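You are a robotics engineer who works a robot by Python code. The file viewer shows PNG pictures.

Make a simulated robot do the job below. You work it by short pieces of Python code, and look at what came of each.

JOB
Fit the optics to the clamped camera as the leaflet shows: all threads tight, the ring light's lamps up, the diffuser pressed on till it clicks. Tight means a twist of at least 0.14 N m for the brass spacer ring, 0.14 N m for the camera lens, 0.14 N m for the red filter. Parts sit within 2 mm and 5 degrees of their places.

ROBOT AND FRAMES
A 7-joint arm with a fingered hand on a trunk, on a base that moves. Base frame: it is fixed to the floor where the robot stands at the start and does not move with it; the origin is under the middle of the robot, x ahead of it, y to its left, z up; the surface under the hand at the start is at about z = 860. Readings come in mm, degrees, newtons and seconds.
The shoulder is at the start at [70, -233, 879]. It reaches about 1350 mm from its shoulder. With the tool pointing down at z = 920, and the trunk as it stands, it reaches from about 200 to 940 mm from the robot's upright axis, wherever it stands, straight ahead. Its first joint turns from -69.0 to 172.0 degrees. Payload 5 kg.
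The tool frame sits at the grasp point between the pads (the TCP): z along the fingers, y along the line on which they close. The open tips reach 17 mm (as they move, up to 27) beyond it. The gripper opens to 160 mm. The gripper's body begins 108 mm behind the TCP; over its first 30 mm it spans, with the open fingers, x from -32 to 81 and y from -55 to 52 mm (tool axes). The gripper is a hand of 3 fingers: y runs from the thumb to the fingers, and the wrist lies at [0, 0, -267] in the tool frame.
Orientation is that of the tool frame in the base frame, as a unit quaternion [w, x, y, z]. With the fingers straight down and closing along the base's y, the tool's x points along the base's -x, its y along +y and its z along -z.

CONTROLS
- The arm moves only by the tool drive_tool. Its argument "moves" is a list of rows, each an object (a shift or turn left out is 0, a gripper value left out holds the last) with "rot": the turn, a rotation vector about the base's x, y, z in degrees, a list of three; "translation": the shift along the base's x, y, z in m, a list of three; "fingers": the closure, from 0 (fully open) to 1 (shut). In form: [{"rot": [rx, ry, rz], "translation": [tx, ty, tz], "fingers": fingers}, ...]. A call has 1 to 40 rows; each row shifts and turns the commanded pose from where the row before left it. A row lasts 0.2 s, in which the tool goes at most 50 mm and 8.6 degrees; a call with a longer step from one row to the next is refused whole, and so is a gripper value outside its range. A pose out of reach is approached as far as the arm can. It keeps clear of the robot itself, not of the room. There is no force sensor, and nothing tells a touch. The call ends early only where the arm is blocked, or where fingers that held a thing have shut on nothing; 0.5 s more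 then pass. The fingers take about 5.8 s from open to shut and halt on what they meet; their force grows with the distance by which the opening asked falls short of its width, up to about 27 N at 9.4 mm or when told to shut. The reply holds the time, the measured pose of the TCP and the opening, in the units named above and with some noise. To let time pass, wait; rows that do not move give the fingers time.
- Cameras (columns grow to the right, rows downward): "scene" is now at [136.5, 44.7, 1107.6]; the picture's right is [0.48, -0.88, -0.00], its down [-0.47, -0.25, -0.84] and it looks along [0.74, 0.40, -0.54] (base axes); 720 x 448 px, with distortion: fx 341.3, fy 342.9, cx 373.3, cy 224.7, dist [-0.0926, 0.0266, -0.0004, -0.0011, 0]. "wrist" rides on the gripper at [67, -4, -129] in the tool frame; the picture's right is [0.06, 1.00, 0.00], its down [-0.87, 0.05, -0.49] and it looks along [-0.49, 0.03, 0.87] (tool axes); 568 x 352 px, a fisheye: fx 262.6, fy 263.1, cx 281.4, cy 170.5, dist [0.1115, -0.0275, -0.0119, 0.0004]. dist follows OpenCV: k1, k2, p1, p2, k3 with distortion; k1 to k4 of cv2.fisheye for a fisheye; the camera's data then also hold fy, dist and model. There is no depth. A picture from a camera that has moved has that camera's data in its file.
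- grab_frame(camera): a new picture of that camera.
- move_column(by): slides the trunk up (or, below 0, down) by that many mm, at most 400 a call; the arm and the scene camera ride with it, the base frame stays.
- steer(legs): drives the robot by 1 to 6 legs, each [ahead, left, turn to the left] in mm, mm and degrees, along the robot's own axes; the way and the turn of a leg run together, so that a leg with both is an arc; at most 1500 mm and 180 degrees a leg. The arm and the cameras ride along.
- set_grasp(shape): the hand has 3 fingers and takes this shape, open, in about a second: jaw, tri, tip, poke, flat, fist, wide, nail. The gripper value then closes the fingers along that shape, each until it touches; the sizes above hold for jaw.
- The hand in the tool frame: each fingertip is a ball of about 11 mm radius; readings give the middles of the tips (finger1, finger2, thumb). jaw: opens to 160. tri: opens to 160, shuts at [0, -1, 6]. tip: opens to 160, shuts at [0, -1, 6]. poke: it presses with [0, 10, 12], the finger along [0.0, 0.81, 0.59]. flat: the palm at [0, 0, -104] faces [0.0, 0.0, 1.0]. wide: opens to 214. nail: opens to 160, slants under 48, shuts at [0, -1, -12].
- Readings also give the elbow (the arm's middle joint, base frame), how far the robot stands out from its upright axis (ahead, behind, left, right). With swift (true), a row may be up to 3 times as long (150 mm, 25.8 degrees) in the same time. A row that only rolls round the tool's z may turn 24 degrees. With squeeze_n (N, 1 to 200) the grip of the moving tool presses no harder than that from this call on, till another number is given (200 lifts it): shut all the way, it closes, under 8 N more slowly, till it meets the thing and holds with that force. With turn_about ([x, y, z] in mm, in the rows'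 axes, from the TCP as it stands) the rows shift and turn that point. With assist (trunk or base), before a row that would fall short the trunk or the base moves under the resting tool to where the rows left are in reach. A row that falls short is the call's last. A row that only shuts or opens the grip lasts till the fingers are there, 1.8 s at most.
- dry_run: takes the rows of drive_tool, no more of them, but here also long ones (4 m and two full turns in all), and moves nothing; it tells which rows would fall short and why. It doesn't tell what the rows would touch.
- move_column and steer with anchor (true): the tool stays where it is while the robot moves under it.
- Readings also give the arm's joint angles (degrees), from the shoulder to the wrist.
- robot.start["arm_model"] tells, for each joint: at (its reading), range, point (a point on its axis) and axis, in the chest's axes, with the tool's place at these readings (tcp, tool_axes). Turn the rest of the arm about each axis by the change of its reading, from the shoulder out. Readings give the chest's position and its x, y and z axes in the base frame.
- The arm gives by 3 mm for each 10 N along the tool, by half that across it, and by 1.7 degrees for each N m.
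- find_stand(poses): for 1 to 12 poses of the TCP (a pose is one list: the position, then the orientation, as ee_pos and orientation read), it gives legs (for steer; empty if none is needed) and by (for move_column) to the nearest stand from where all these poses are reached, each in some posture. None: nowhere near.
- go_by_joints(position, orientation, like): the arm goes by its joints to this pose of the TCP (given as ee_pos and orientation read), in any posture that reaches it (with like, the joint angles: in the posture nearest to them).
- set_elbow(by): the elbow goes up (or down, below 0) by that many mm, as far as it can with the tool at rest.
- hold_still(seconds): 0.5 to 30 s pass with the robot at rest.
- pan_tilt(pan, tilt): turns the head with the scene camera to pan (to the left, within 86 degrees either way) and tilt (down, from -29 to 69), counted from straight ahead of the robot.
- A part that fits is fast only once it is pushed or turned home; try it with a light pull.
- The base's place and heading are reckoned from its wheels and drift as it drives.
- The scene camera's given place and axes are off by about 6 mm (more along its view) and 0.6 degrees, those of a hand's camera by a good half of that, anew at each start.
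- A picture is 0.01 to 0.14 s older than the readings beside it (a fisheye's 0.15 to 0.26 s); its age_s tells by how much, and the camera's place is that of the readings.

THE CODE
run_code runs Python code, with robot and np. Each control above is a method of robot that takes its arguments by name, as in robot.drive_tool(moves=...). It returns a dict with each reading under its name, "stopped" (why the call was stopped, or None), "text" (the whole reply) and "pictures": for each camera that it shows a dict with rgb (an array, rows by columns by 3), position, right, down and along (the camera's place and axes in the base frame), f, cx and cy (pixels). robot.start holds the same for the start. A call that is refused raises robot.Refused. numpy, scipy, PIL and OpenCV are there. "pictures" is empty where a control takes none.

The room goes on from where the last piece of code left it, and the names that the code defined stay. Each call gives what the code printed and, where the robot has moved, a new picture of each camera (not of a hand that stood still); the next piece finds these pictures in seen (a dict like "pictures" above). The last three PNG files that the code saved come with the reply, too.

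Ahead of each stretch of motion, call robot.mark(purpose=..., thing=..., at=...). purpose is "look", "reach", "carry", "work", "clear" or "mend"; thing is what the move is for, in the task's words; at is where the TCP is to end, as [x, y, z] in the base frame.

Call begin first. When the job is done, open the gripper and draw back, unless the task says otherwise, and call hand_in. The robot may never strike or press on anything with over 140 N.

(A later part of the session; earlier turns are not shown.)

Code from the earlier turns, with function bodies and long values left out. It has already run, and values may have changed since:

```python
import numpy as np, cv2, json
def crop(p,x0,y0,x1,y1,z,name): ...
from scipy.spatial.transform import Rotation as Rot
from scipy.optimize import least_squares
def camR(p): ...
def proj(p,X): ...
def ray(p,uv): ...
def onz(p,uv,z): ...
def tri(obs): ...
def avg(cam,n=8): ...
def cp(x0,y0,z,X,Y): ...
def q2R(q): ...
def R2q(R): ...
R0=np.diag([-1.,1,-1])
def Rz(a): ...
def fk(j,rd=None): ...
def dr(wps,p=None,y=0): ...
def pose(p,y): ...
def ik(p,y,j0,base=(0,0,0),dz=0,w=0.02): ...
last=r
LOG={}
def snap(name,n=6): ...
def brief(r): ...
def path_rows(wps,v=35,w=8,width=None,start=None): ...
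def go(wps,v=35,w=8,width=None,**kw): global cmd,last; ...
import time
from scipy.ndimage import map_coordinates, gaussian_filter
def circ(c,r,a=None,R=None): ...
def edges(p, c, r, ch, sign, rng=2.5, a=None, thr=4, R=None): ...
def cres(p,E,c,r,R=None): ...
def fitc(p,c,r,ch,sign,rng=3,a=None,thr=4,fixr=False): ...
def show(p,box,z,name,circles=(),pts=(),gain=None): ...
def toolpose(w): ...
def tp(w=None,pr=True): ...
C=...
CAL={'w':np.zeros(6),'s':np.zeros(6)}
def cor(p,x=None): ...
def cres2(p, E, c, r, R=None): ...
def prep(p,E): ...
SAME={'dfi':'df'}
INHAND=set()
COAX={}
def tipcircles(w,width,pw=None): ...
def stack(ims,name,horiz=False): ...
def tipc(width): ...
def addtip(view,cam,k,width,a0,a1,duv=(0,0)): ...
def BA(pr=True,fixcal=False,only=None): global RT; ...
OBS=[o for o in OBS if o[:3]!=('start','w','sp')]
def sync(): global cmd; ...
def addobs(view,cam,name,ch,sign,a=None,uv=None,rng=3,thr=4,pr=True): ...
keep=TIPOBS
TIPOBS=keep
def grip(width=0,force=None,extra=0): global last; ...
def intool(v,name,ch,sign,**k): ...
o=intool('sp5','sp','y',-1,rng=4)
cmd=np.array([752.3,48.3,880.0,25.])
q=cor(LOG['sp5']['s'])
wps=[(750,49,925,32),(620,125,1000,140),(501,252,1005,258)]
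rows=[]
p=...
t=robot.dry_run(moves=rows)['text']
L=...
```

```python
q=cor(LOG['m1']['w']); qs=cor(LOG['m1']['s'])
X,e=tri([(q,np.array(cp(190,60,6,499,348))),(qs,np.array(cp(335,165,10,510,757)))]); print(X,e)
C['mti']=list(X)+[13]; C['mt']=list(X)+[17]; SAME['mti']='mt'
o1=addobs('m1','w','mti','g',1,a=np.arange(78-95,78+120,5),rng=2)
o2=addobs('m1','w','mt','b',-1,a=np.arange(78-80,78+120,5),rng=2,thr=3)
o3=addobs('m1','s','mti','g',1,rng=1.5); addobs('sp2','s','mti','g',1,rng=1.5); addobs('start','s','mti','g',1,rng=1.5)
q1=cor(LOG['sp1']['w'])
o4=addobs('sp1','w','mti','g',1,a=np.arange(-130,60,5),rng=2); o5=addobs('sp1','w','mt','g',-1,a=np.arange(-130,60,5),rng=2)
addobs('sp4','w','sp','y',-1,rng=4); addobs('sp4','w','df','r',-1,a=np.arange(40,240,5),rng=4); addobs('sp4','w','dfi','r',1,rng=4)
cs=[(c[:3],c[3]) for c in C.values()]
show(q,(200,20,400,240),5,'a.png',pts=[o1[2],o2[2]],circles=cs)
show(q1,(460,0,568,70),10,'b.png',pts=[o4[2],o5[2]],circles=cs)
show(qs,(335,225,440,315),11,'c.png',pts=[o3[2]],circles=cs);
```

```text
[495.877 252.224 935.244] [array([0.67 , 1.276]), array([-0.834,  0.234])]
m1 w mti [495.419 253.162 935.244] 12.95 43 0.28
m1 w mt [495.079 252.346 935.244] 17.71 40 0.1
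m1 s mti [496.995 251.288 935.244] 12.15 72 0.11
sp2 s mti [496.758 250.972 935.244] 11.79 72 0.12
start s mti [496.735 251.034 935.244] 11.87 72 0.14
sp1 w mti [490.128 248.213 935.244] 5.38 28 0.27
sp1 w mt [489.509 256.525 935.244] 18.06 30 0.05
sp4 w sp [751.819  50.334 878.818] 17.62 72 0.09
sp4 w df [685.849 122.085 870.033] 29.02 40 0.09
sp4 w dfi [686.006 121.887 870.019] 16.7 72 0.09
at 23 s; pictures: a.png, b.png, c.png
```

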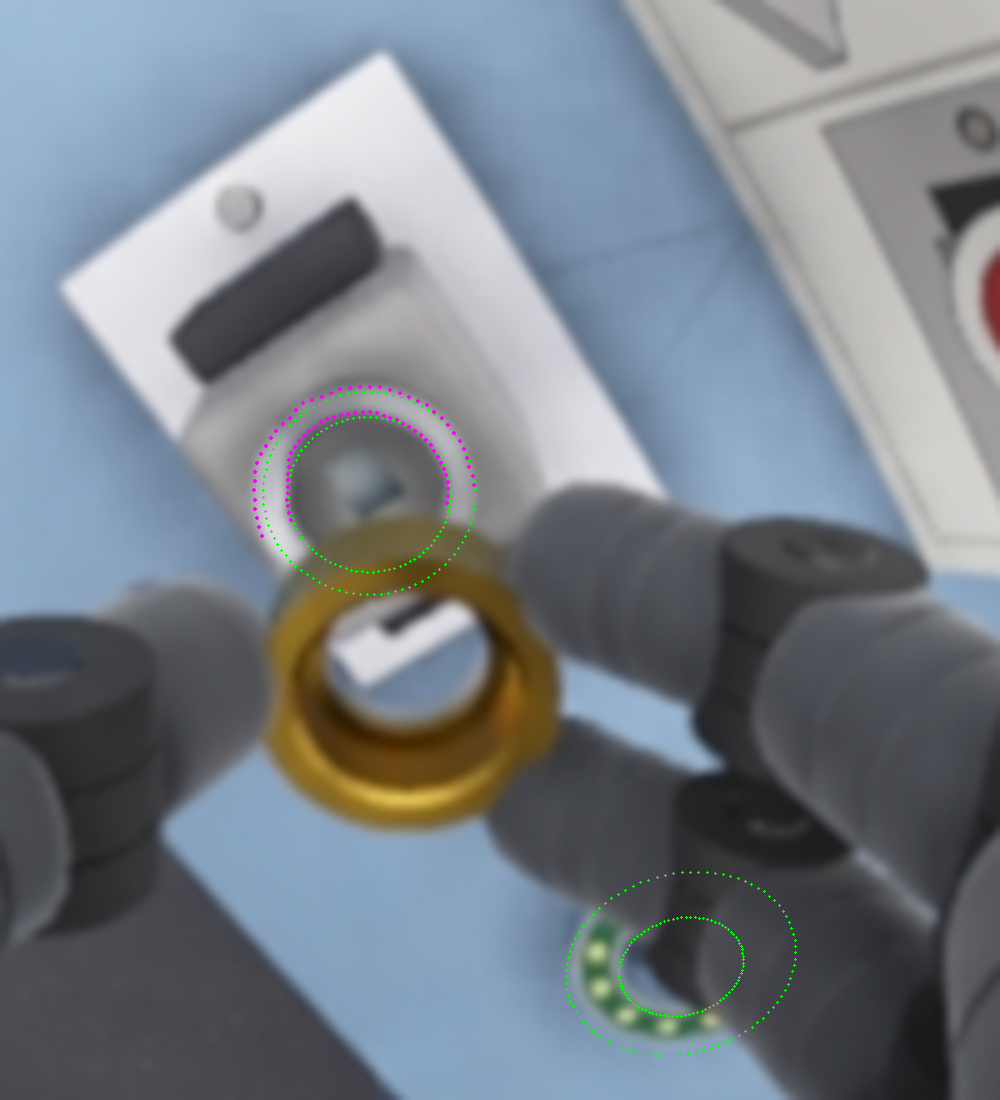

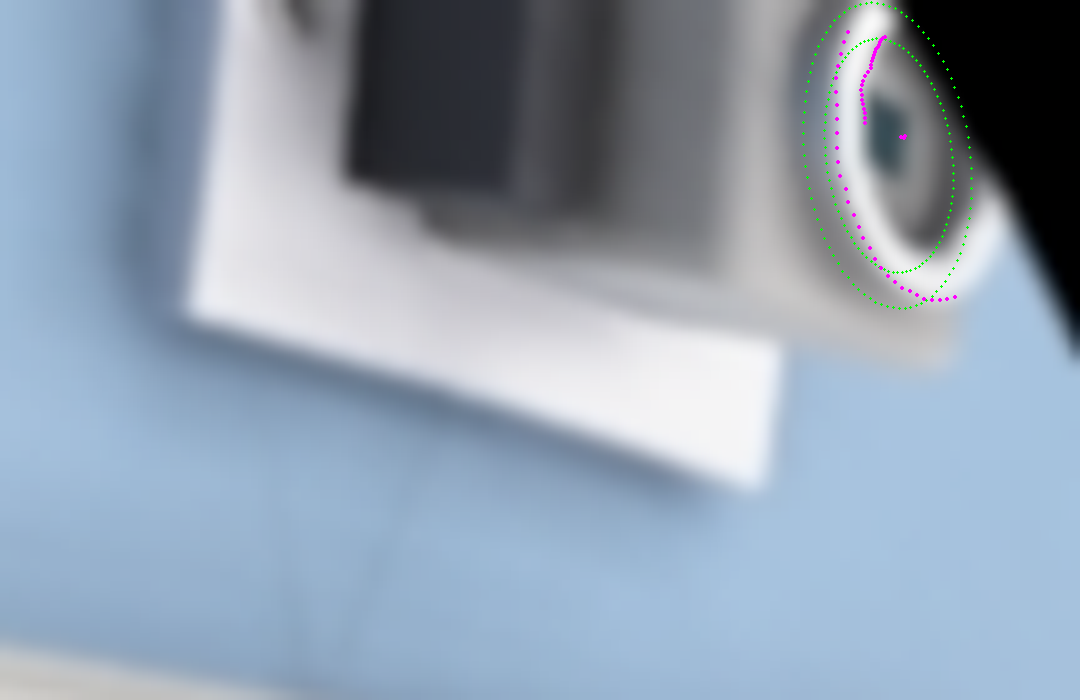

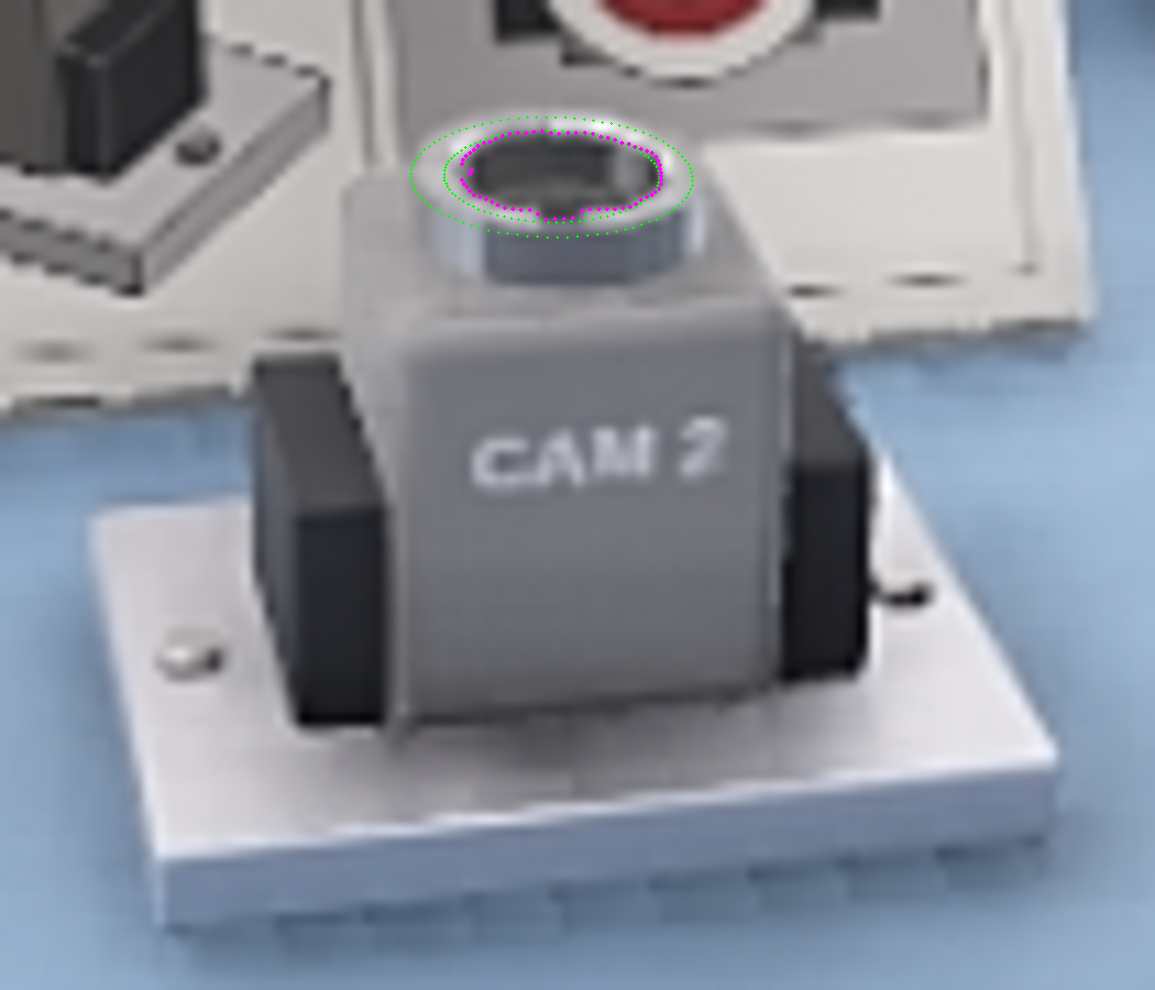

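```python
OBS[:]=[o for o in OBS if o[:3]!=('sp1','w','mti')]
PT={'FL':[438,285,871],'FR':[484,185,871],'BL':[511,318,871],'BR':[556,218,871],'LR':[626,250,925]}
POBS=[('m1','w','FL',cp(200,20,5,56,287)),('m1','w','BL',cp(200,20,5,385,47)),('m1','w','FR',cp(200,20,5,365,690)),
('sp1','w','BR',cp(460,0,10,186,320)),('sp1','w','BL',cp(460,0,10,764,494)),
('m1','s','FL',cp(335,225,11,155,860)),('m1','s','FR',cp(335,225,11,1060,758)),('m1','s','BL',cp(335,225,11,88,513))]
def redc(p,uv,h):
    x,y=map(int,uv); a=p['img'][y-h:y+h+1,x-h:x+h+1]; m=(a[...,0]-a[...,1])/(a[...,0]+a[...,1]+10)
    big=cv2.resize(m,None,fx=8,fy=8,interpolation=cv2.INTER_CUBIC)>0.17
    cn=max(cv2.findContours(big.astype(np.uint8),cv2.RETR_EXTERNAL,cv2.CHAIN_APPROX_NONE)[0],key=cv2.contourArea); M=cv2.moments(cn)
    return (x-h+(M['m10']/M['m00']+.5)/8-.5,y-h+(M['m01']/M['m00']+.5)/8-.5)
for v,c,uv,h in(('m1','w',(410,80),32),('sp1','w',(501,107),24),('start','w',(337,71),22),('m1','s',(396,217),13),('start','s',(396,217),13),('sp2','s',(396,217),13)):
    u=redc(LOG[v][c],uv,h); print(v,c,u); POBS.append((v,c,'LR',u))
crop(LOG['start']['w'],285,0,335,30,20,'a.png')
from scipy.sparse import lil_matrix
VO={}; CAL={'w':np.r_[CAL['w'][:6],0,0,0],'s':np.r_[CAL['s'][:6],0,0,0]}
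def cor(p,x=None,vo=None):
    if x is None: x=CAL['w' if p['model']=='fisheye' else 's']
    R=camR(p); q=dict(p); pos=p['position']
    if vo is not None: pos=pos+vo[:3]; R=Rot.from_rotvec(np.radians(vo[3:])).as_matrix()@R
    q['position']=pos+R@x[:3]; R2=R@Rot.from_rotvec(np.radians(x[3:6])).as_matrix()
    q['right'],q['down'],q['along']=R2.T
    q['f']=p['f']*(1+x[6]/100);q['fy']=p['fy']*(1+x[6]/100);q['cx']=p['cx']+x[7];q['cy']=p['cy']+x[8]
    return q
def V(v,c): return cor(LOG[v][c],None,VO.get((v,c)))
def TPv(v,vo='auto'): return toolpose(cor(LOG[v]['w'],np.zeros(9),VO.get((v,'w')) if isinstance(vo,str) else vo))
SIG={'w':np.array([2,2,3,.3,.3,.3,.3,1,1]),'s':np.array([4,4,6,.5,.5,.5,.3,1,1])}; SVO={'w':np.array([.7,.7,.7,.07,.07,.07]),'s':np.array([.1,.1,.1,.015,.015,.015])}
PAR={'rt':np.array([10,11,0.])}
def rob(e,s=.8): return np.sign(e)*np.sqrt(2*(np.sqrt(1+(e/.25)**2)-1))*.25/s
def BA(pr=True,iters=8):
    P={'w':CAL['w'].copy(),'s':CAL['s'].copy(),'rt':PAR['rt'].copy()}; B=[]
    def vo(v,c):
        if (v,c) not in P: P[v,c]=np.array(VO.get((v,c),np.zeros(6)),float); B.append(('prior',[(v,c)],lambda x,c=c:x/SVO[c]))
        return (v,c)
    def obj(n,src):
        if ('o',n) not in P: P['o',n]=np.array(src[n],float); B.append(('prior',[('o',n)],lambda x,x0=P['o',n].copy():(x-x0)/30))
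        return ('o',n)
    for v,c,n,E in OBS:
        p0_={k:a for k,a in LOG[v][c].items() if k not in('img','rgb','raw')}
        if n in INHAND:
            def f(cal,o,k,ow=None,p0_=p0_,E=E,v=v):
                p=cor(p0_,cal,o); t,R=TPv(v,o if ow is None else ow); return cres2(p,prep(p,E),t+R@k[:3],k[3],R)
            B.append(((v,c,n),[c,vo(v,c),obj(n,C)]+([vo(v,'w')] if c=='s' else []),f))
        else:
            def f(cal,o,k,p0_=p0_,E=E):
                p=cor(p0_,cal,o); return cres2(p,prep(p,E),k[:3],k[3])
            B.append(((v,c,n),[c,vo(v,c),obj(n,C)],f))
    for v,c,n,uv in POBS:
        B.append(((v,c,n,'p'),[c,vo(v,c),obj(n,PT)],lambda cal,o,k,v=v,c=c,uv=uv:proj(cor(LOG[v][c],cal,o),k)[0]-uv))
    for v,c,k,wd,E in TIPOBS:
        def f(cal,o,rt,ow=None,v=v,c=c,k=k,wd=wd,E=E):
            p=cor(LOG[v][c],cal,o); t,R=TPv(v,o if ow is None else ow); d=t+R@tipc(wd)[k]-p['position']; D=np.linalg.norm(d)
            return (np.arccos(ray(p,E)@d/D)-np.arcsin(rt[int(k==2)]/D))*p['f']-rt[2]
        B.append(((v,c,k,'t'),[c,vo(v,c),'rt']+([vo(v,'w')] if c=='s' else []),f))
    for c in 'ws': B.append(('prior',[c],lambda x,c=c:x/SIG[c]))
    B.append(('prior',['rt'],lambda x:(x-[10,11,0])/[1,1,.3]))
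    for a,b in SAME.items():
        if ('o',a) in P and ('o',b) in P: B.append(('prior',[('o',a),('o',b)],lambda x,y:(x-y)[:3]*20))
    for a,b in COAX.items():
        if ('o',a) in P and ('o',b) in P: B.append(('prior',[('o',a),('o',b)],lambda x,y:(x-y)[:2]*10))
    B.append(('prior',[('o',n) for n in('FL','FR','BL','BR','mt')],lambda a,b,c,d,m:np.r_[a+d-b-c,a[2]-b[2],a[2]-c[2],(a+b+c+d)[:2]/4-m[:2]]*5))
    idx={};n=0
    for k in P: idx[k]=np.arange(n,n+len(P[k])); n+=len(P[k])
    for it in range(iters):
        H=np.zeros((n,n));g=np.zeros(n);rep=[]
        for tag,ks,f in B:
            xs=[P[k] for k in ks]; e=f(*xs); J=[]
            for i,x in enumerate(xs):
                for j in range(len(x)):
                    y=x.copy(); y[j]+=1e-3; J.append((f(*(xs[:i]+[y]+xs[i+1:]))-e)/1e-3)
            J=np.array(J).T; ii=np.concatenate([idx[k] for k in ks])
            if tag=='prior': w=np.ones(len(e))
            else:
                sg={'p':.3,'t':1.5}.get(tag[-1],.9); w=1/np.sqrt(1+(e/.4)**2)/sg**2; rep.append((tag,round(float(np.sqrt(np.mean(e**2))),2)))
            H[np.ix_(ii,ii)]+=J.T@(J*w[:,None]); g[ii]+=J.T@(w*e)
        dx=-np.linalg.solve(H,g)
        for k in P: P[k]=P[k]+dx[idx[k]]
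        if np.abs(dx).max()<.03: break
    sd=np.sqrt(np.diag(np.linalg.inv(H)))
    for k in P:
        if k in('w','s'): CAL[k]=P[k]
        elif k=='rt': PAR[k]=P[k]
        elif k[0]=='o': (C if k[1] in C else PT)[k[1]]=list(P[k])
        else: VO[k]=P[k]
        if pr and not(isinstance(k,tuple) and k[1]=='s'): print(k,P[k].round(2),sd[idx[k]].round(2))
    if pr: print(it,[r for r in rep if r[1]>.3])
t0=time.time(); BA(); print(time.time()-t0)
```

```text
m1 w (413.2449352615553, 84.55665383597028)
sp1 w (500.0218501767519, 105.38301569972967)
start w (334.5507029263412, 71.23587025998026)
m1 s (396.2883897986955, 217.56997755462749)
start s (396.44936186888776, 217.50211540561196)
sp2 s (395.3421256320498, 217.52554745235318)
w [ 0.61  0.59 -2.38 -0.09  0.24  0.06  0.27 -0.47  0.26] [0.44 0.42 0.68 0.17 0.17 0.12 0.21 0.81 0.74]
s [-8.58 -2.49  1.87 -0.22  0.03 -0.14  0.04  0.03 -0.21] [1.5  1.56 2.13 0.2  0.19 0.12 0.28 0.93 0.93]
rt [ 9.9  10.71  0.05] [0.28 0.36 0.22]
('sp1', 'w') [ 0.48  0.12 -0.67 -0.02 -0.04  0.05] [0.44 0.43 0.45 0.06 0.06 0.06]
('o', 'sp') [751.54  49.63 878.29  17.7 ] [0.49 0.43 0.73 0.07]
('sp2', 'w') [-0.24  0.04 -1.1  -0.03 -0.    0.02] [0.39 0.39 0.4  0.06 0.07 0.06]
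('start', 'w') [-0.15  0.92  0.23  0.07  0.01  0.01] [0.53 0.52 0.54 0.06 0.06 0.06]
('o', 'df') [685.9  121.53 869.33  29.24] [0.38 0.41 0.67 0.09]
('o', 'dfi') [685.89 121.52 869.33  16.64] [0.38 0.41 0.67 0.06]
('o', 'red') [758.75 176.94 877.68  21.12] [13.12  1.17 26.92  1.53]
('o', 'rl') [551.42 102.2  876.44  29.68] [0.52 0.57 0.77 0.19]
('o', 'rli') [551.42 102.2  876.44  16.06] [0.52 0.57 0.77 0.17]
('sp3', 'w') [ 0.48 -0.07  1.01  0.01 -0.02 -0.01] [0.39 0.39 0.4  0.07 0.07 0.06]
('m1', 'w') [-0.   -0.28 -0.07  0.01  0.01  0.  ] [0.55 0.6  0.55 0.07 0.07 0.07]
('o', 'mti') [495.35 252.88 935.71  12.42] [0.63 0.6  0.74 0.11]
('o', 'mt') [495.34 252.87 935.72  17.04] [0.63 0.6  0.74 0.16]
('sp4', 'w') [-0.55 -1.01  0.54 -0.    0.02 -0.03] [0.39 0.39 0.4  0.07 0.07 0.06]
('o', 'FL') [435.66 285.28 871.61] [0.84 0.74 0.86]
('o', 'BL') [507.81 319.36 871.63] [0.72 0.67 0.86]
('o', 'FR') [482.82 186.54 871.63] [0.64 0.66 0.85]
('o', 'BR') [554.99 220.58 871.63] [0.59 0.59 0.86]
('o', 'LR') [617.98 262.84 921.05] [0.51 0.5  0.72]
3 [(('start', 'w', 'dfi'), 0.33), (('start', 'w', 'red'), 0.38), (('sp2', 's', 'rl'), 0.34), (('m1', 'w', 'mti'), 0.59), (('m1', 'w', 'mt'), 0.56), (('m1', 's', 'mti'), 0.36), (('sp2', 's', 'mti'), 0.52), (('start', 's', 'mti'), 0.41), (('sp1', 's', 0, 't'), 0.33), (('sp2', 's', 2, 't'), 0.34), (('start', 'w', 2, 't'), 0.65), (('start', 'w', 0, 't'), 0.58), (('start', 'w', 1, 't'), 0.57), (('sp1', 'w', 0, 't'), 0.47), (('sp2', 'w', 1, 't'), 0.39), (('sp1', 'w', 2, 't'), 0.49)]
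5.831239700317383
at 23 s; pictures: a.png
```

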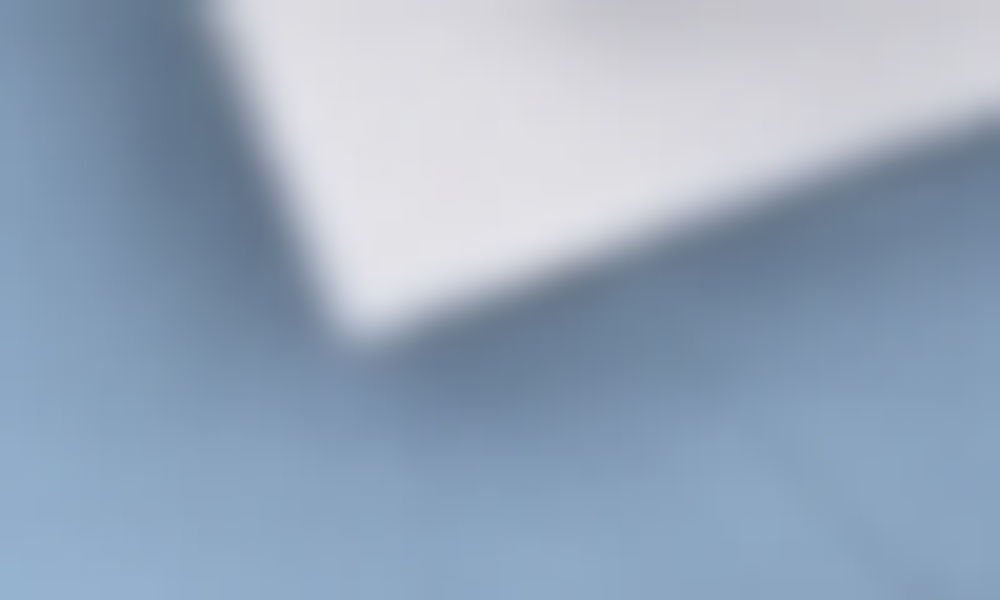

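```python
POBS.append(('start','w','BR',cp(285,0,20,345,355)))
def toolcam(v):
    # wrist picture with its pose in an upright tool-fixed frame (x=-tool x, y=tool y, z=-tool z)
    w=LOG[v]['w']; t,R=toolpose(w); q=cor(w); M=R0@R.T
    q['position']=M@(q['position']-t)
    for k in('right','down','along'): q[k]=M@q[k]
    return q
ims=[]
A=np.r_[np.arange(-60,35,4),np.arange(75,105,4),np.arange(135,250,4)]
for v in('sp4','sp5','m1'):
    q=toolcam(v); z=-2.5
    o=fitc(q,[0,1.5,z],17.7,'y',-1,a=A); print(v,'top',o[0],o[1],o[3])
    o2=fitc(q,[0,1.5,z-17],9.8,'b',-1,a=np.arange(-100,100,5),thr=2); print('   bore',o2[0],o2[1],o2[3])
    o3=fitc(q,[0,1.5,z-14],17.7,'y',-1,a=np.arange(145,230,3),thr=2,fixr=True,rng=2); print('   low',o3[0],o3[1],o3[3])
    ims.append(show(q,(240,115,325,200),6,None,pts=[o[2],o2[2],o3[2]]))
stack(ims,'a.png',True)
t,R=TPv('m1'); c=t+R@np.array([-.5,1.5,2.3])
show(V('m1','s'),(360,175,420,220),18,'b.png',circles=[(c,17.6,R),(c+R[:,2]*14,17.6,R),(c+R[:,2]*17,12.4,R)]);
```

```text
sp4 top [ 0.316  1.566 -2.5  ] 17.7033725303867 0.09539301524101806
   bore [  3.582   1.638 -19.5  ] 8.553176211902402 0.12735996195637184
   low [  0.756   1.716 -16.5  ] 17.7 0.10398535759611677
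sp5 top [ 1.295  1.797 -2.5  ] 17.91099836969895 0.10129024873479277
   bore [  4.474   1.758 -19.5  ] 8.661458276299674 0.23154316494384647
   low [  1.405   1.684 -16.5  ] 17.7 0.08406971909152809
m1 top [ 1.095  1.438 -2.5  ] 17.329500531966172 0.1058792922340171
   bore [  0.011   2.055 -19.5  ] 9.843905373574993 0.3373932232070235
   low [  1.538   1.377 -16.5  ] 17.7 0.12204351343177938
at 23 s; pictures: a.png, b.png
```

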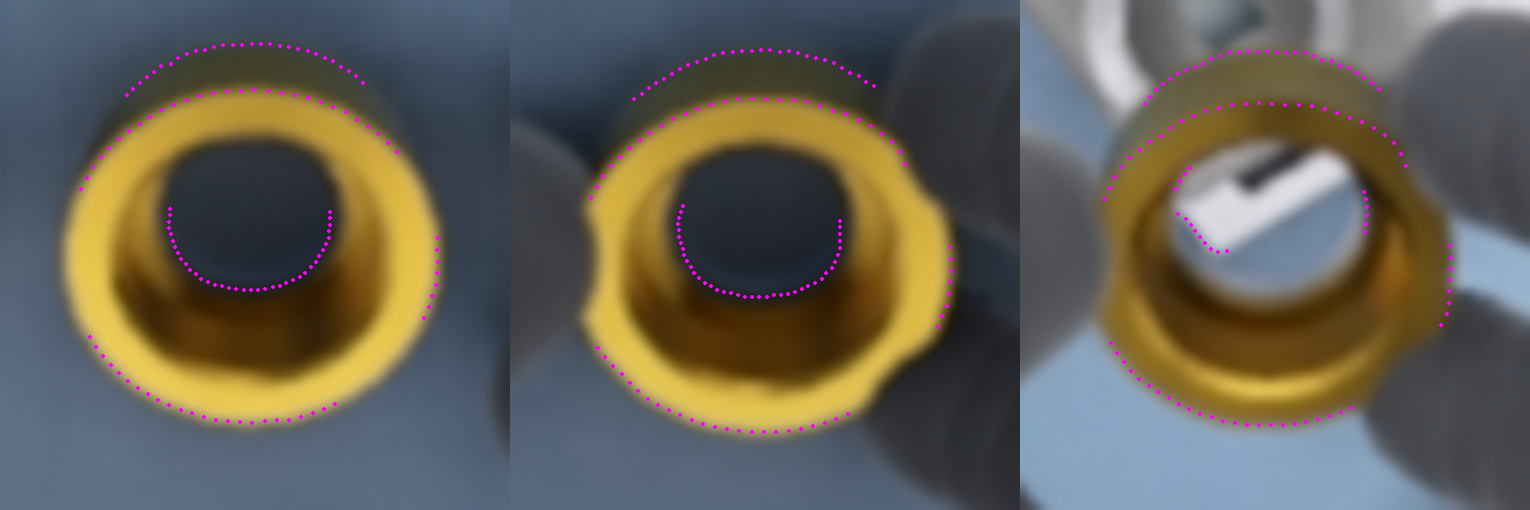

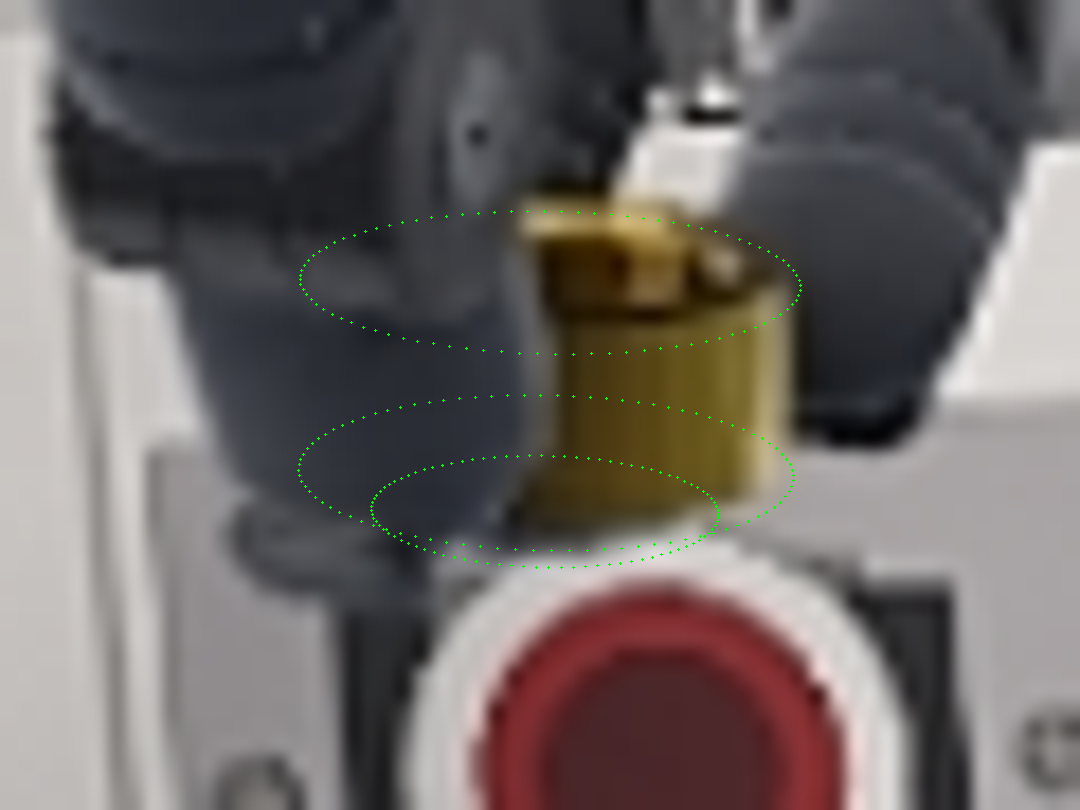

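```python
cmd[:3]=TPv('m1')[0]
ecc=np.array([.5,1.5,0]); M=np.array(C['mt'][:3])
def over(z,yaw,e=None): return np.r_[(M-Rz(yaw)@(ecc if e is None else e))[:2],z,yaw]
go([over(980,262),over(959,262)],v=12); tp(); L=snap('m2')
def marks(v,c): return [proj(V(v,c),list(PT.values()))]
show(V('m2','w'),(170,0,470,240),4.5,'a.png',pts=marks('m2','w'),circles=[(M,17)])
show(V('m2','s'),(350,200,425,265),15,'b.png',circles=[(M,17)]);
```

```text
t 24.2 stopped None ee [494.5, 254.9, 957.8] yaw,ry,rx [-97.866   0.151   0.173] w 25.5 tips [[14.6, 22.3, 6.5], [-15.2, 22.3, 5.4], [1.3, -25.0, 3.9]] j [155.5, 7.8, -115.7, 106.5, -52.7, 57.5, -158.3] chest [-50.9, 127.5, 877.4]
tool [493.98 256.15 959.36] yaw,ry,rx [262.047  -0.084   0.29 ] | minus cmd [0.06 2.57 0.36] 0.047
m2 cmd [493.92  253.578 959.    262.   ] ee [494.5, 254.9, 957.8] cam in tool [  67.838   -5.075 -130.707]
at 24 s; pictures: scene, wrist, a.png, b.png
```

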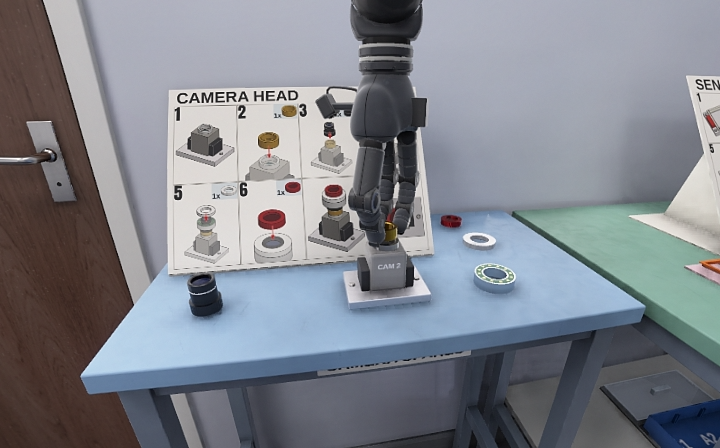

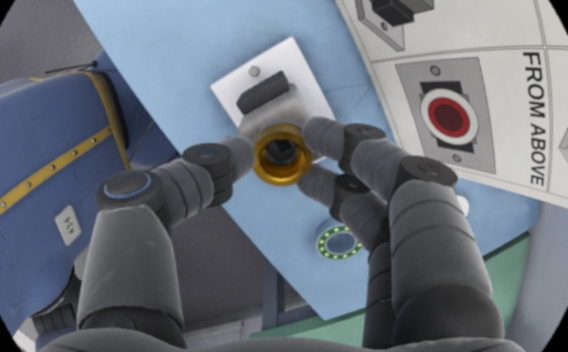

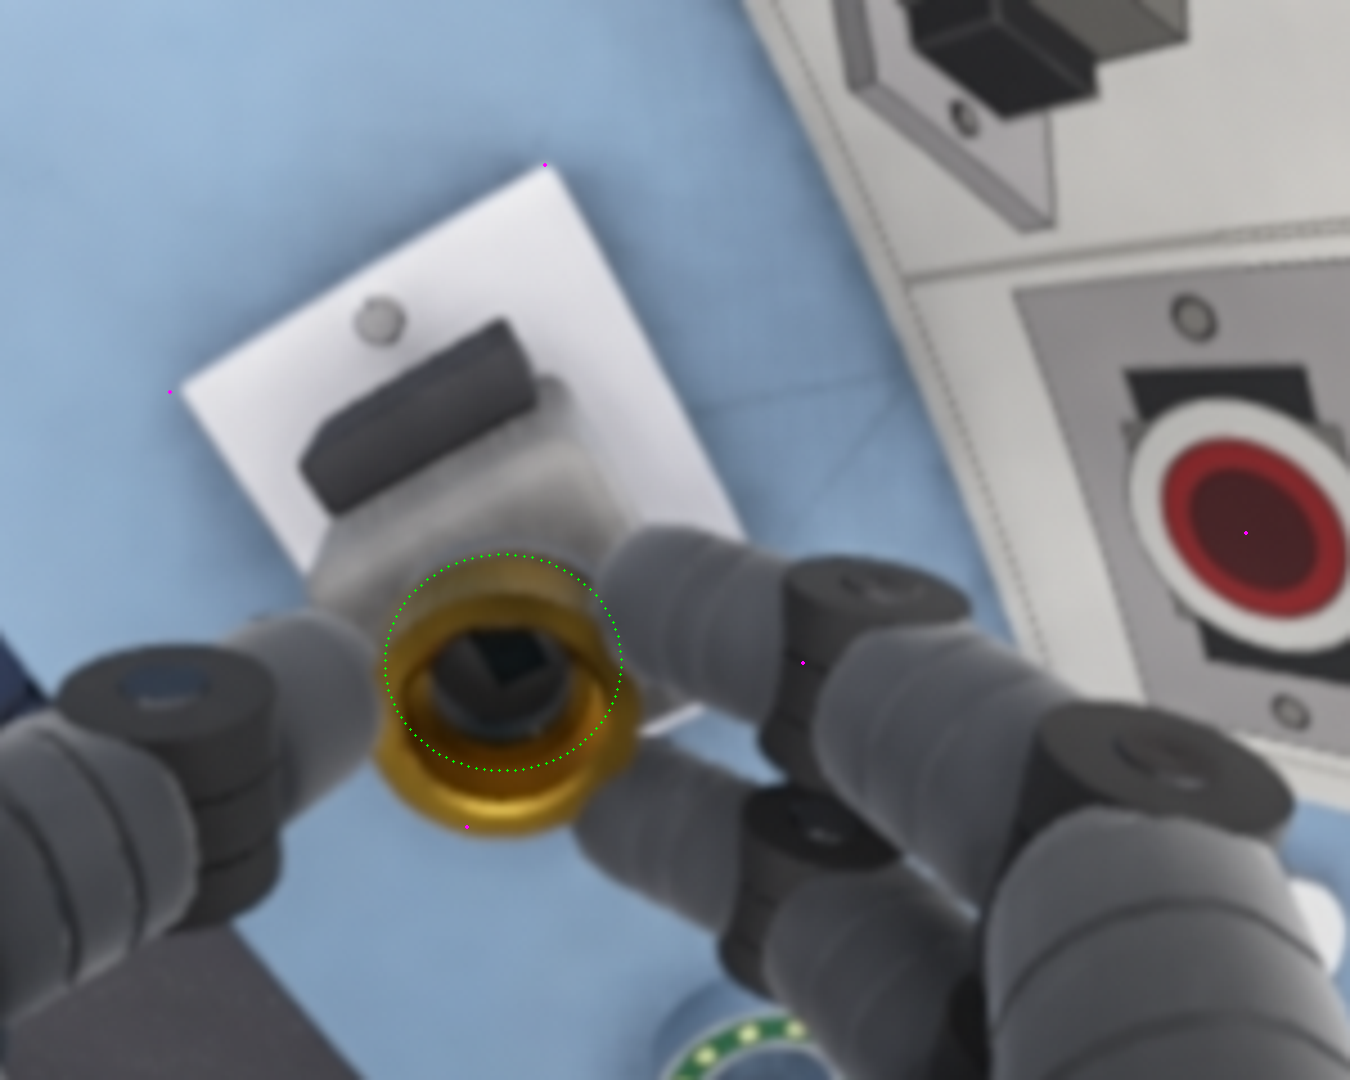

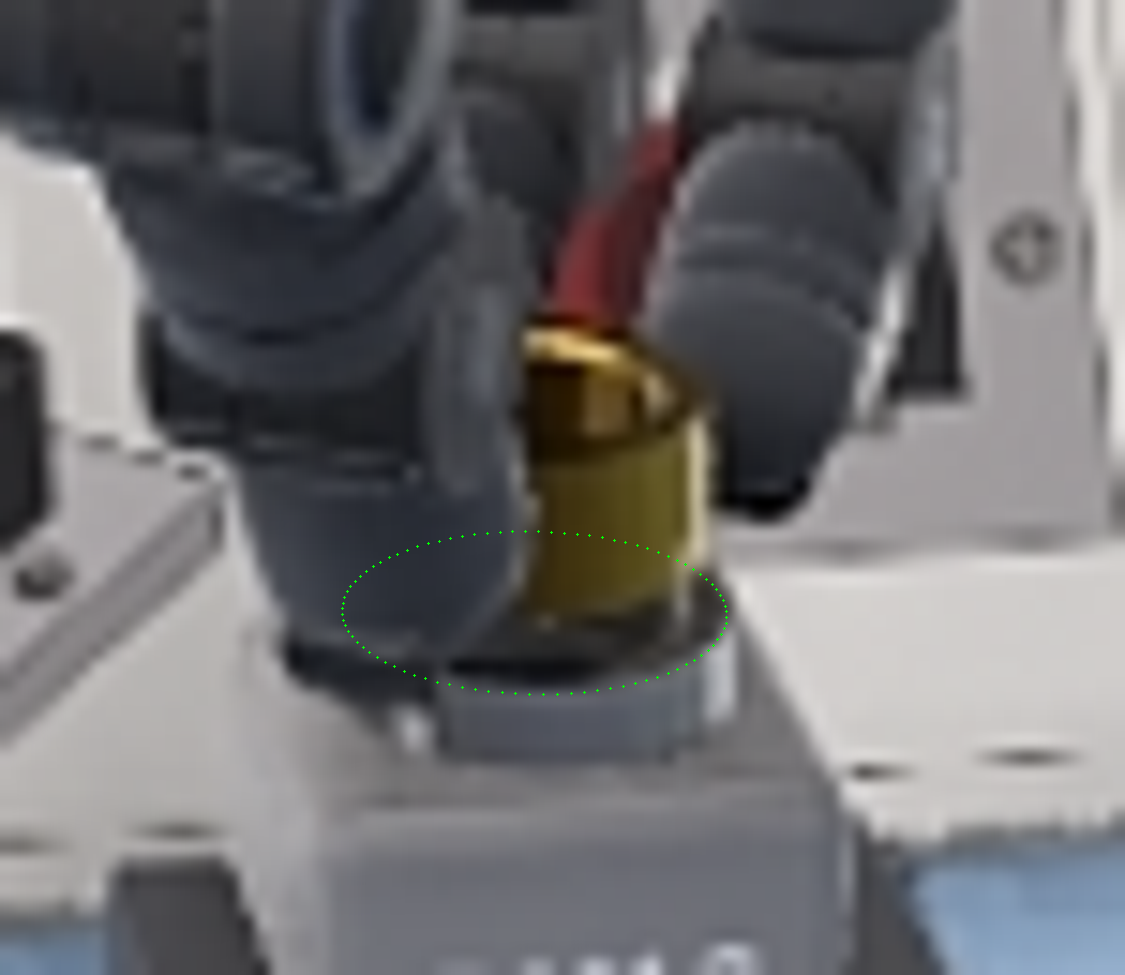

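```python
NB={'FL':('FR','BL'),'FR':('FL','BR'),'BL':('FL','BR'),'BR':('FR','BL')}
def corner(v,c,n,L0=3,L1=22):
    p=V(v,c); X=np.array(PT[n]); im=p['img'][...,0]; lines=[]
    for m in NB[n]:
        d=np.array(PT[m])-X; d/=np.linalg.norm(d); S=X+np.linspace(L0,L1,14)[:,None]*d; uv=proj(p,S)
        if uv.min()<4 or uv[:,0].max()>im.shape[1]-5 or uv[:,1].max()>im.shape[0]-5: return None
        t=uv[-1]-uv[0]; nn=np.array([t[1],-t[0]])/np.linalg.norm(t)
        if nn@(proj(p,np.r_[M[:2],X[2]])[0]-uv[0])<0: nn=-nn
        ss=np.arange(-4.5,4.51,.1); XY=uv[:,None]+ss[None,:,None]*nn; PR=map_coordinates(im,[XY[...,1],XY[...,0]],order=3)
        g=PR[:,10:]-PR[:,:-10]; i=g.argmax(1); ok=(g.max(1)>10)&(i>0)&(i<g.shape[1]-1)
        if ok.sum()<12: return None
        E=(uv+ss[i+5][:,None]*nn)[ok]; W=onz(p,E,X[2])[:,:2]; n2=np.array([d[1],-d[0]]); off=W@n2
        if np.std(off)>.35: return None
        lines.append((n2,np.median(off)))
    xy=np.linalg.solve(np.array([l[0] for l in lines]),[l[1] for l in lines]); return tuple(proj(p,np.r_[xy,X[2]])[0])
def autoobs(v,cams='w',lr=True):
    got=[]
    for c in cams:
        for n in NB:
            u=corner(v,c,n)
            if u is not None: POBS[:]=[o for o in POBS if o[:3]!=(v,c,n)]+[(v,c,n,u)]; got.append(c+n)
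        if lr:
            p=V(v,c); u0=proj(p,PT['LR'])[0]; h=int(p['f']*21/np.linalg.norm(PT['LR']-p['position'])*1.25)
            if h<u0[0]<p['img'].shape[1]-h-1 and h<u0[1]<p['img'].shape[0]-h-1:
                try:
                    u=redc(p,u0,h)
                    if np.linalg.norm(u-u0)<(3.5 if c=='w' else .5): POBS[:]=[o for o in POBS if o[:3]!=(v,c,'LR')]+[(v,c,'LR',u)]; got.append(c+'LR')
                except Exception as ex: pass
    print(v,got)
for v in('start','sp1','m1'): autoobs(v,'ws',False)
autoobs('sp2','w',False);autoobs('m2')
BA(); M=np.array(C['mt'][:3])
t,R=TPv('m2'); print('tool',t,'spigot bottom - mount',t+R@R0@np.array([.5,1.5,-18.3])-M)
c=t+R@R0@np.array([.5,1.5,-1.3])
show(V('m2','s'),(350,200,425,265),15,'b.png',circles=[(M,17),(c,17.6,R),(c+R[:,2]*14,17.6,R)]);
```

```text
start ['sFL', 'sFR']
sp1 ['wBL', 'wBR', 'sFL', 'sFR']
m1 ['wFL', 'wBL', 'sFL', 'sFR']
sp2 ['wBR']
m2 ['wFL', 'wBL', 'wLR']
w [ 0.77  0.61 -2.23 -0.07  0.17  0.11  0.24 -0.49  0.19] [0.43 0.41 0.66 0.17 0.17 0.11 0.21 0.8  0.71]
s [-9.19 -3.13  3.41 -0.24  0.12 -0.14 -0.02  0.11 -0.42] [1.38 1.48 1.99 0.19 0.19 0.11 0.28 0.92 0.93]
rt [ 9.88 10.75  0.07] [0.28 0.36 0.22]
('sp1', 'w') [ 0.56  0.17 -0.71 -0.02 -0.04  0.06] [0.43 0.42 0.43 0.06 0.06 0.05]
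('o', 'sp') [751.57  49.64 878.32  17.69] [0.49 0.42 0.71 0.07]
('sp2', 'w') [-0.22  0.1  -1.14 -0.04 -0.01  0.01] [0.39 0.39 0.39 0.06 0.06 0.05]
('start', 'w') [0.05 1.05 0.2  0.08 0.01 0.01] [0.52 0.5  0.52 0.06 0.06 0.06]
('o', 'df') [686.05 121.56 869.37  29.22] [0.36 0.37 0.65 0.09]
('o', 'dfi') [686.04 121.56 869.37  16.62] [0.36 0.37 0.65 0.06]
('o', 'red') [758.89 176.91 877.74  21.11] [13.12  1.17 26.92  1.53]
('o', 'rl') [551.57 102.48 876.7   29.64] [0.48 0.52 0.74 0.18]
('o', 'rli') [551.56 102.49 876.7   16.03] [0.48 0.52 0.74 0.17]
('sp3', 'w') [ 0.51 -0.07  1.05  0.01 -0.02 -0.01] [0.39 0.39 0.39 0.07 0.07 0.06]
('m1', 'w') [ 0.35 -0.1   0.04  0.02 -0.01  0.01] [0.47 0.49 0.5  0.07 0.06 0.06]
('o', 'mti') [495.75 253.03 935.83  12.4 ] [0.53 0.49 0.69 0.11]
('o', 'mt') [495.73 253.02 935.84  17.09] [0.53 0.49 0.7  0.16]
('sp4', 'w') [-0.52 -1.01  0.59  0.    0.02 -0.03] [0.39 0.39 0.39 0.06 0.07 0.06]
('o', 'FR') [483.2  186.65 871.47] [0.55 0.56 0.75]
('o', 'BL') [508.15 319.41 871.53] [0.6  0.53 0.78]
('o', 'LR') [618.42 262.95 921.04] [0.44 0.4  0.67]
('o', 'BR') [555.12 220.46 871.61] [0.47 0.46 0.76]
('o', 'FL') [436.28 285.63 871.43] [0.7  0.6  0.77]
('m2', 'w') [-0.74 -0.42 -0.1  -0.01  0.03 -0.03] [0.48 0.49 0.48 0.07 0.07 0.06]
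2 [(('start', 'w', 'dfi'), 0.32), (('start', 'w', 'red'), 0.38), (('sp2', 's', 'rl'), 0.34), (('m1', 'w', 'mti'), 0.65), (('m1', 'w', 'mt'), 0.51), (('m1', 's', 'mti'), 0.35), (('sp2', 's', 'mti'), 0.52), (('start', 's', 'mti'), 0.42), (('m1', 's', 'BL', 'p'), 0.32), (('start', 's', 1, 't'), 0.41), (('sp2', 's', 2, 't'), 0.34), (('start', 'w', 2, 't'), 0.63), (('start', 'w', 0, 't'), 0.56), (('start', 'w', 1, 't'), 0.54), (('sp1', 'w', 0, 't'), 0.47), (('sp2', 'w', 1, 't'), 0.37), (('sp1', 'w', 2, 't'), 0.5)]
tool [493.135 255.712 959.264] spigot bottom - mount [-1.167  2.078  5.121]
at 24 s; pictures: b.png
```

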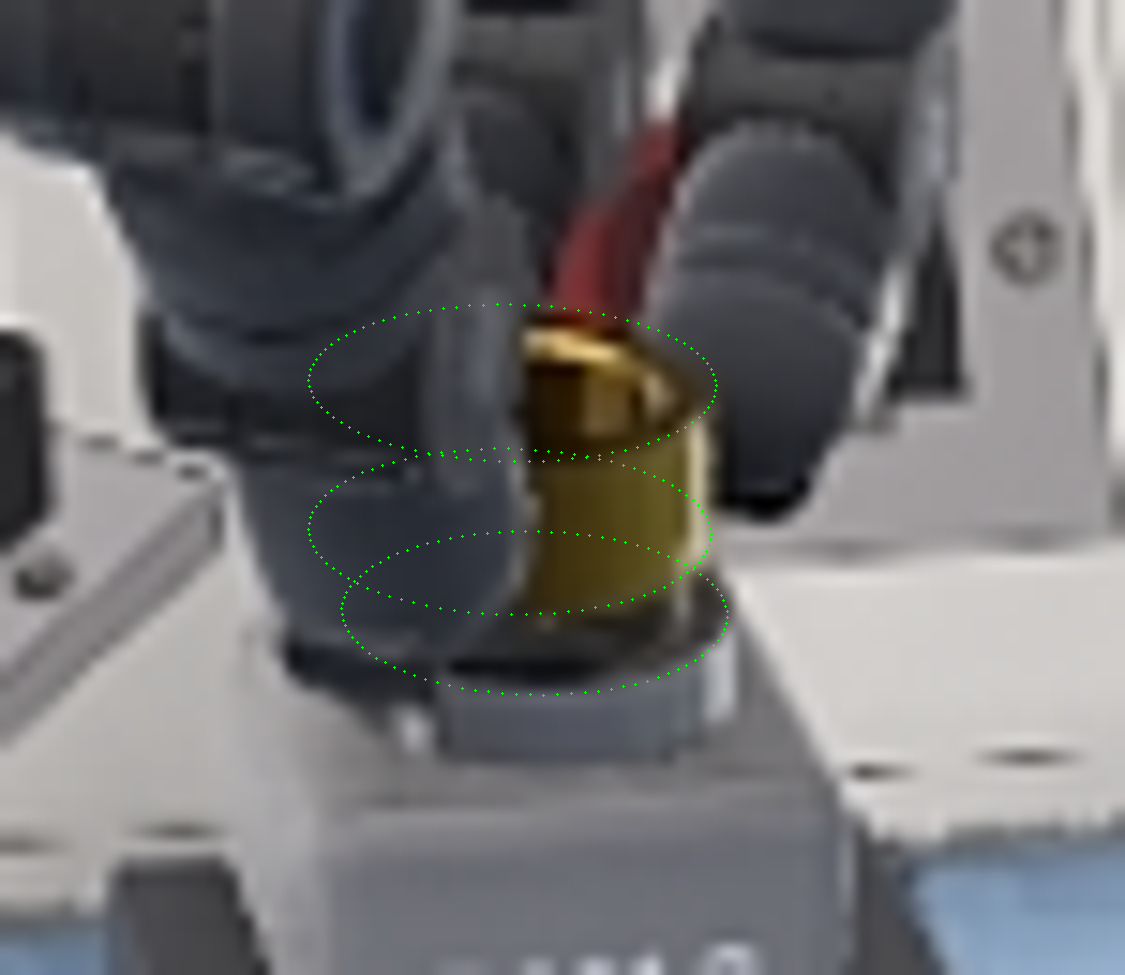

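```python
def loc(v,pr=True):
    autoobs(v); ob=[o for o in POBS if o[:2]==(v,'w')]
    def f(x):
        p=cor(LOG[v]['w'],None,x); return np.r_[np.concatenate([(proj(p,PT[o[2]])[0]-o[3])/.25 for o in ob]) if ob else [],x/SVO['w']]
    o=least_squares(f,np.zeros(6)); VO[v,'w']=o.x; t,R=TPv(v)
    e=Rot.from_matrix(R@R0.T).as_euler('zyx',degrees=True); c=LOG[v]['cmd']; e[0]=c[3]+(e[0]-c[3]+180)%360-180
    if pr: print('LOC',v,t.round(2),e.round(2),'minus cmd',(t-c[:3]).round(2),round(e[0]-c[3],2),'vo',o.x.round(2))
    return t,R
cmd[:3]=TPv('m2')[0]; ecc=np.array([.7,1.5,0])
go([over(957.5,262),over(955.5,262)],v=3); tp(); L=snap('m3'); t,R=loc('m3')
print('spigot bottom - mount',t+R@R0@np.array([.7,1.5,-18.8])-M)
c=t+R@R0@np.array([.7,1.5,-1.8])
show(V('m3','w'),(230,100,340,200),9,'a.png',circles=[(M,17),(M,12.4)])
show(V('m3','s'),(350,200,425,265),15,'b.png',circles=[(M,17),(c,17.6,R),(c+R[:,2]*14,17.6,R)]);
```

```text
t 25.3 stopped None ee [494.7, 253.3, 954.1] yaw,ry,rx [-97.866   0.151   0.173] w 24.6 tips [[14.6, 22.3, 6.5], [-15.2, 23.3, 6.7], [-0.1, -24.1, 3.9]] j [155.3, 8.0, -115.7, 106.9, -52.6, 57.1, -158.2] chest [-50.7, 127.6, 877.3]
tool [494.8  254.83 954.81] yaw,ry,rx [262.047  -0.095   0.327] | minus cmd [ 0.46  0.91 -0.69] 0.047
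m3 cmd [494.346 253.923 955.5   262.   ] ee [494.7, 253.3, 954.1] cam in tool [  68.116   -4.505 -129.908]
m3 ['wFL', 'wBL', 'wLR']
LOC m3 [493.46 253.99 955.5 ] [261.99  -0.05   0.31] minus cmd [-0.88  0.07  0.  ] -0.01 vo [-1.17 -0.8   0.67 -0.02  0.04 -0.06]
spigot bottom - mount [-0.867  0.172  0.858]
at 25 s; pictures: scene, wrist, a.png, b.png
```

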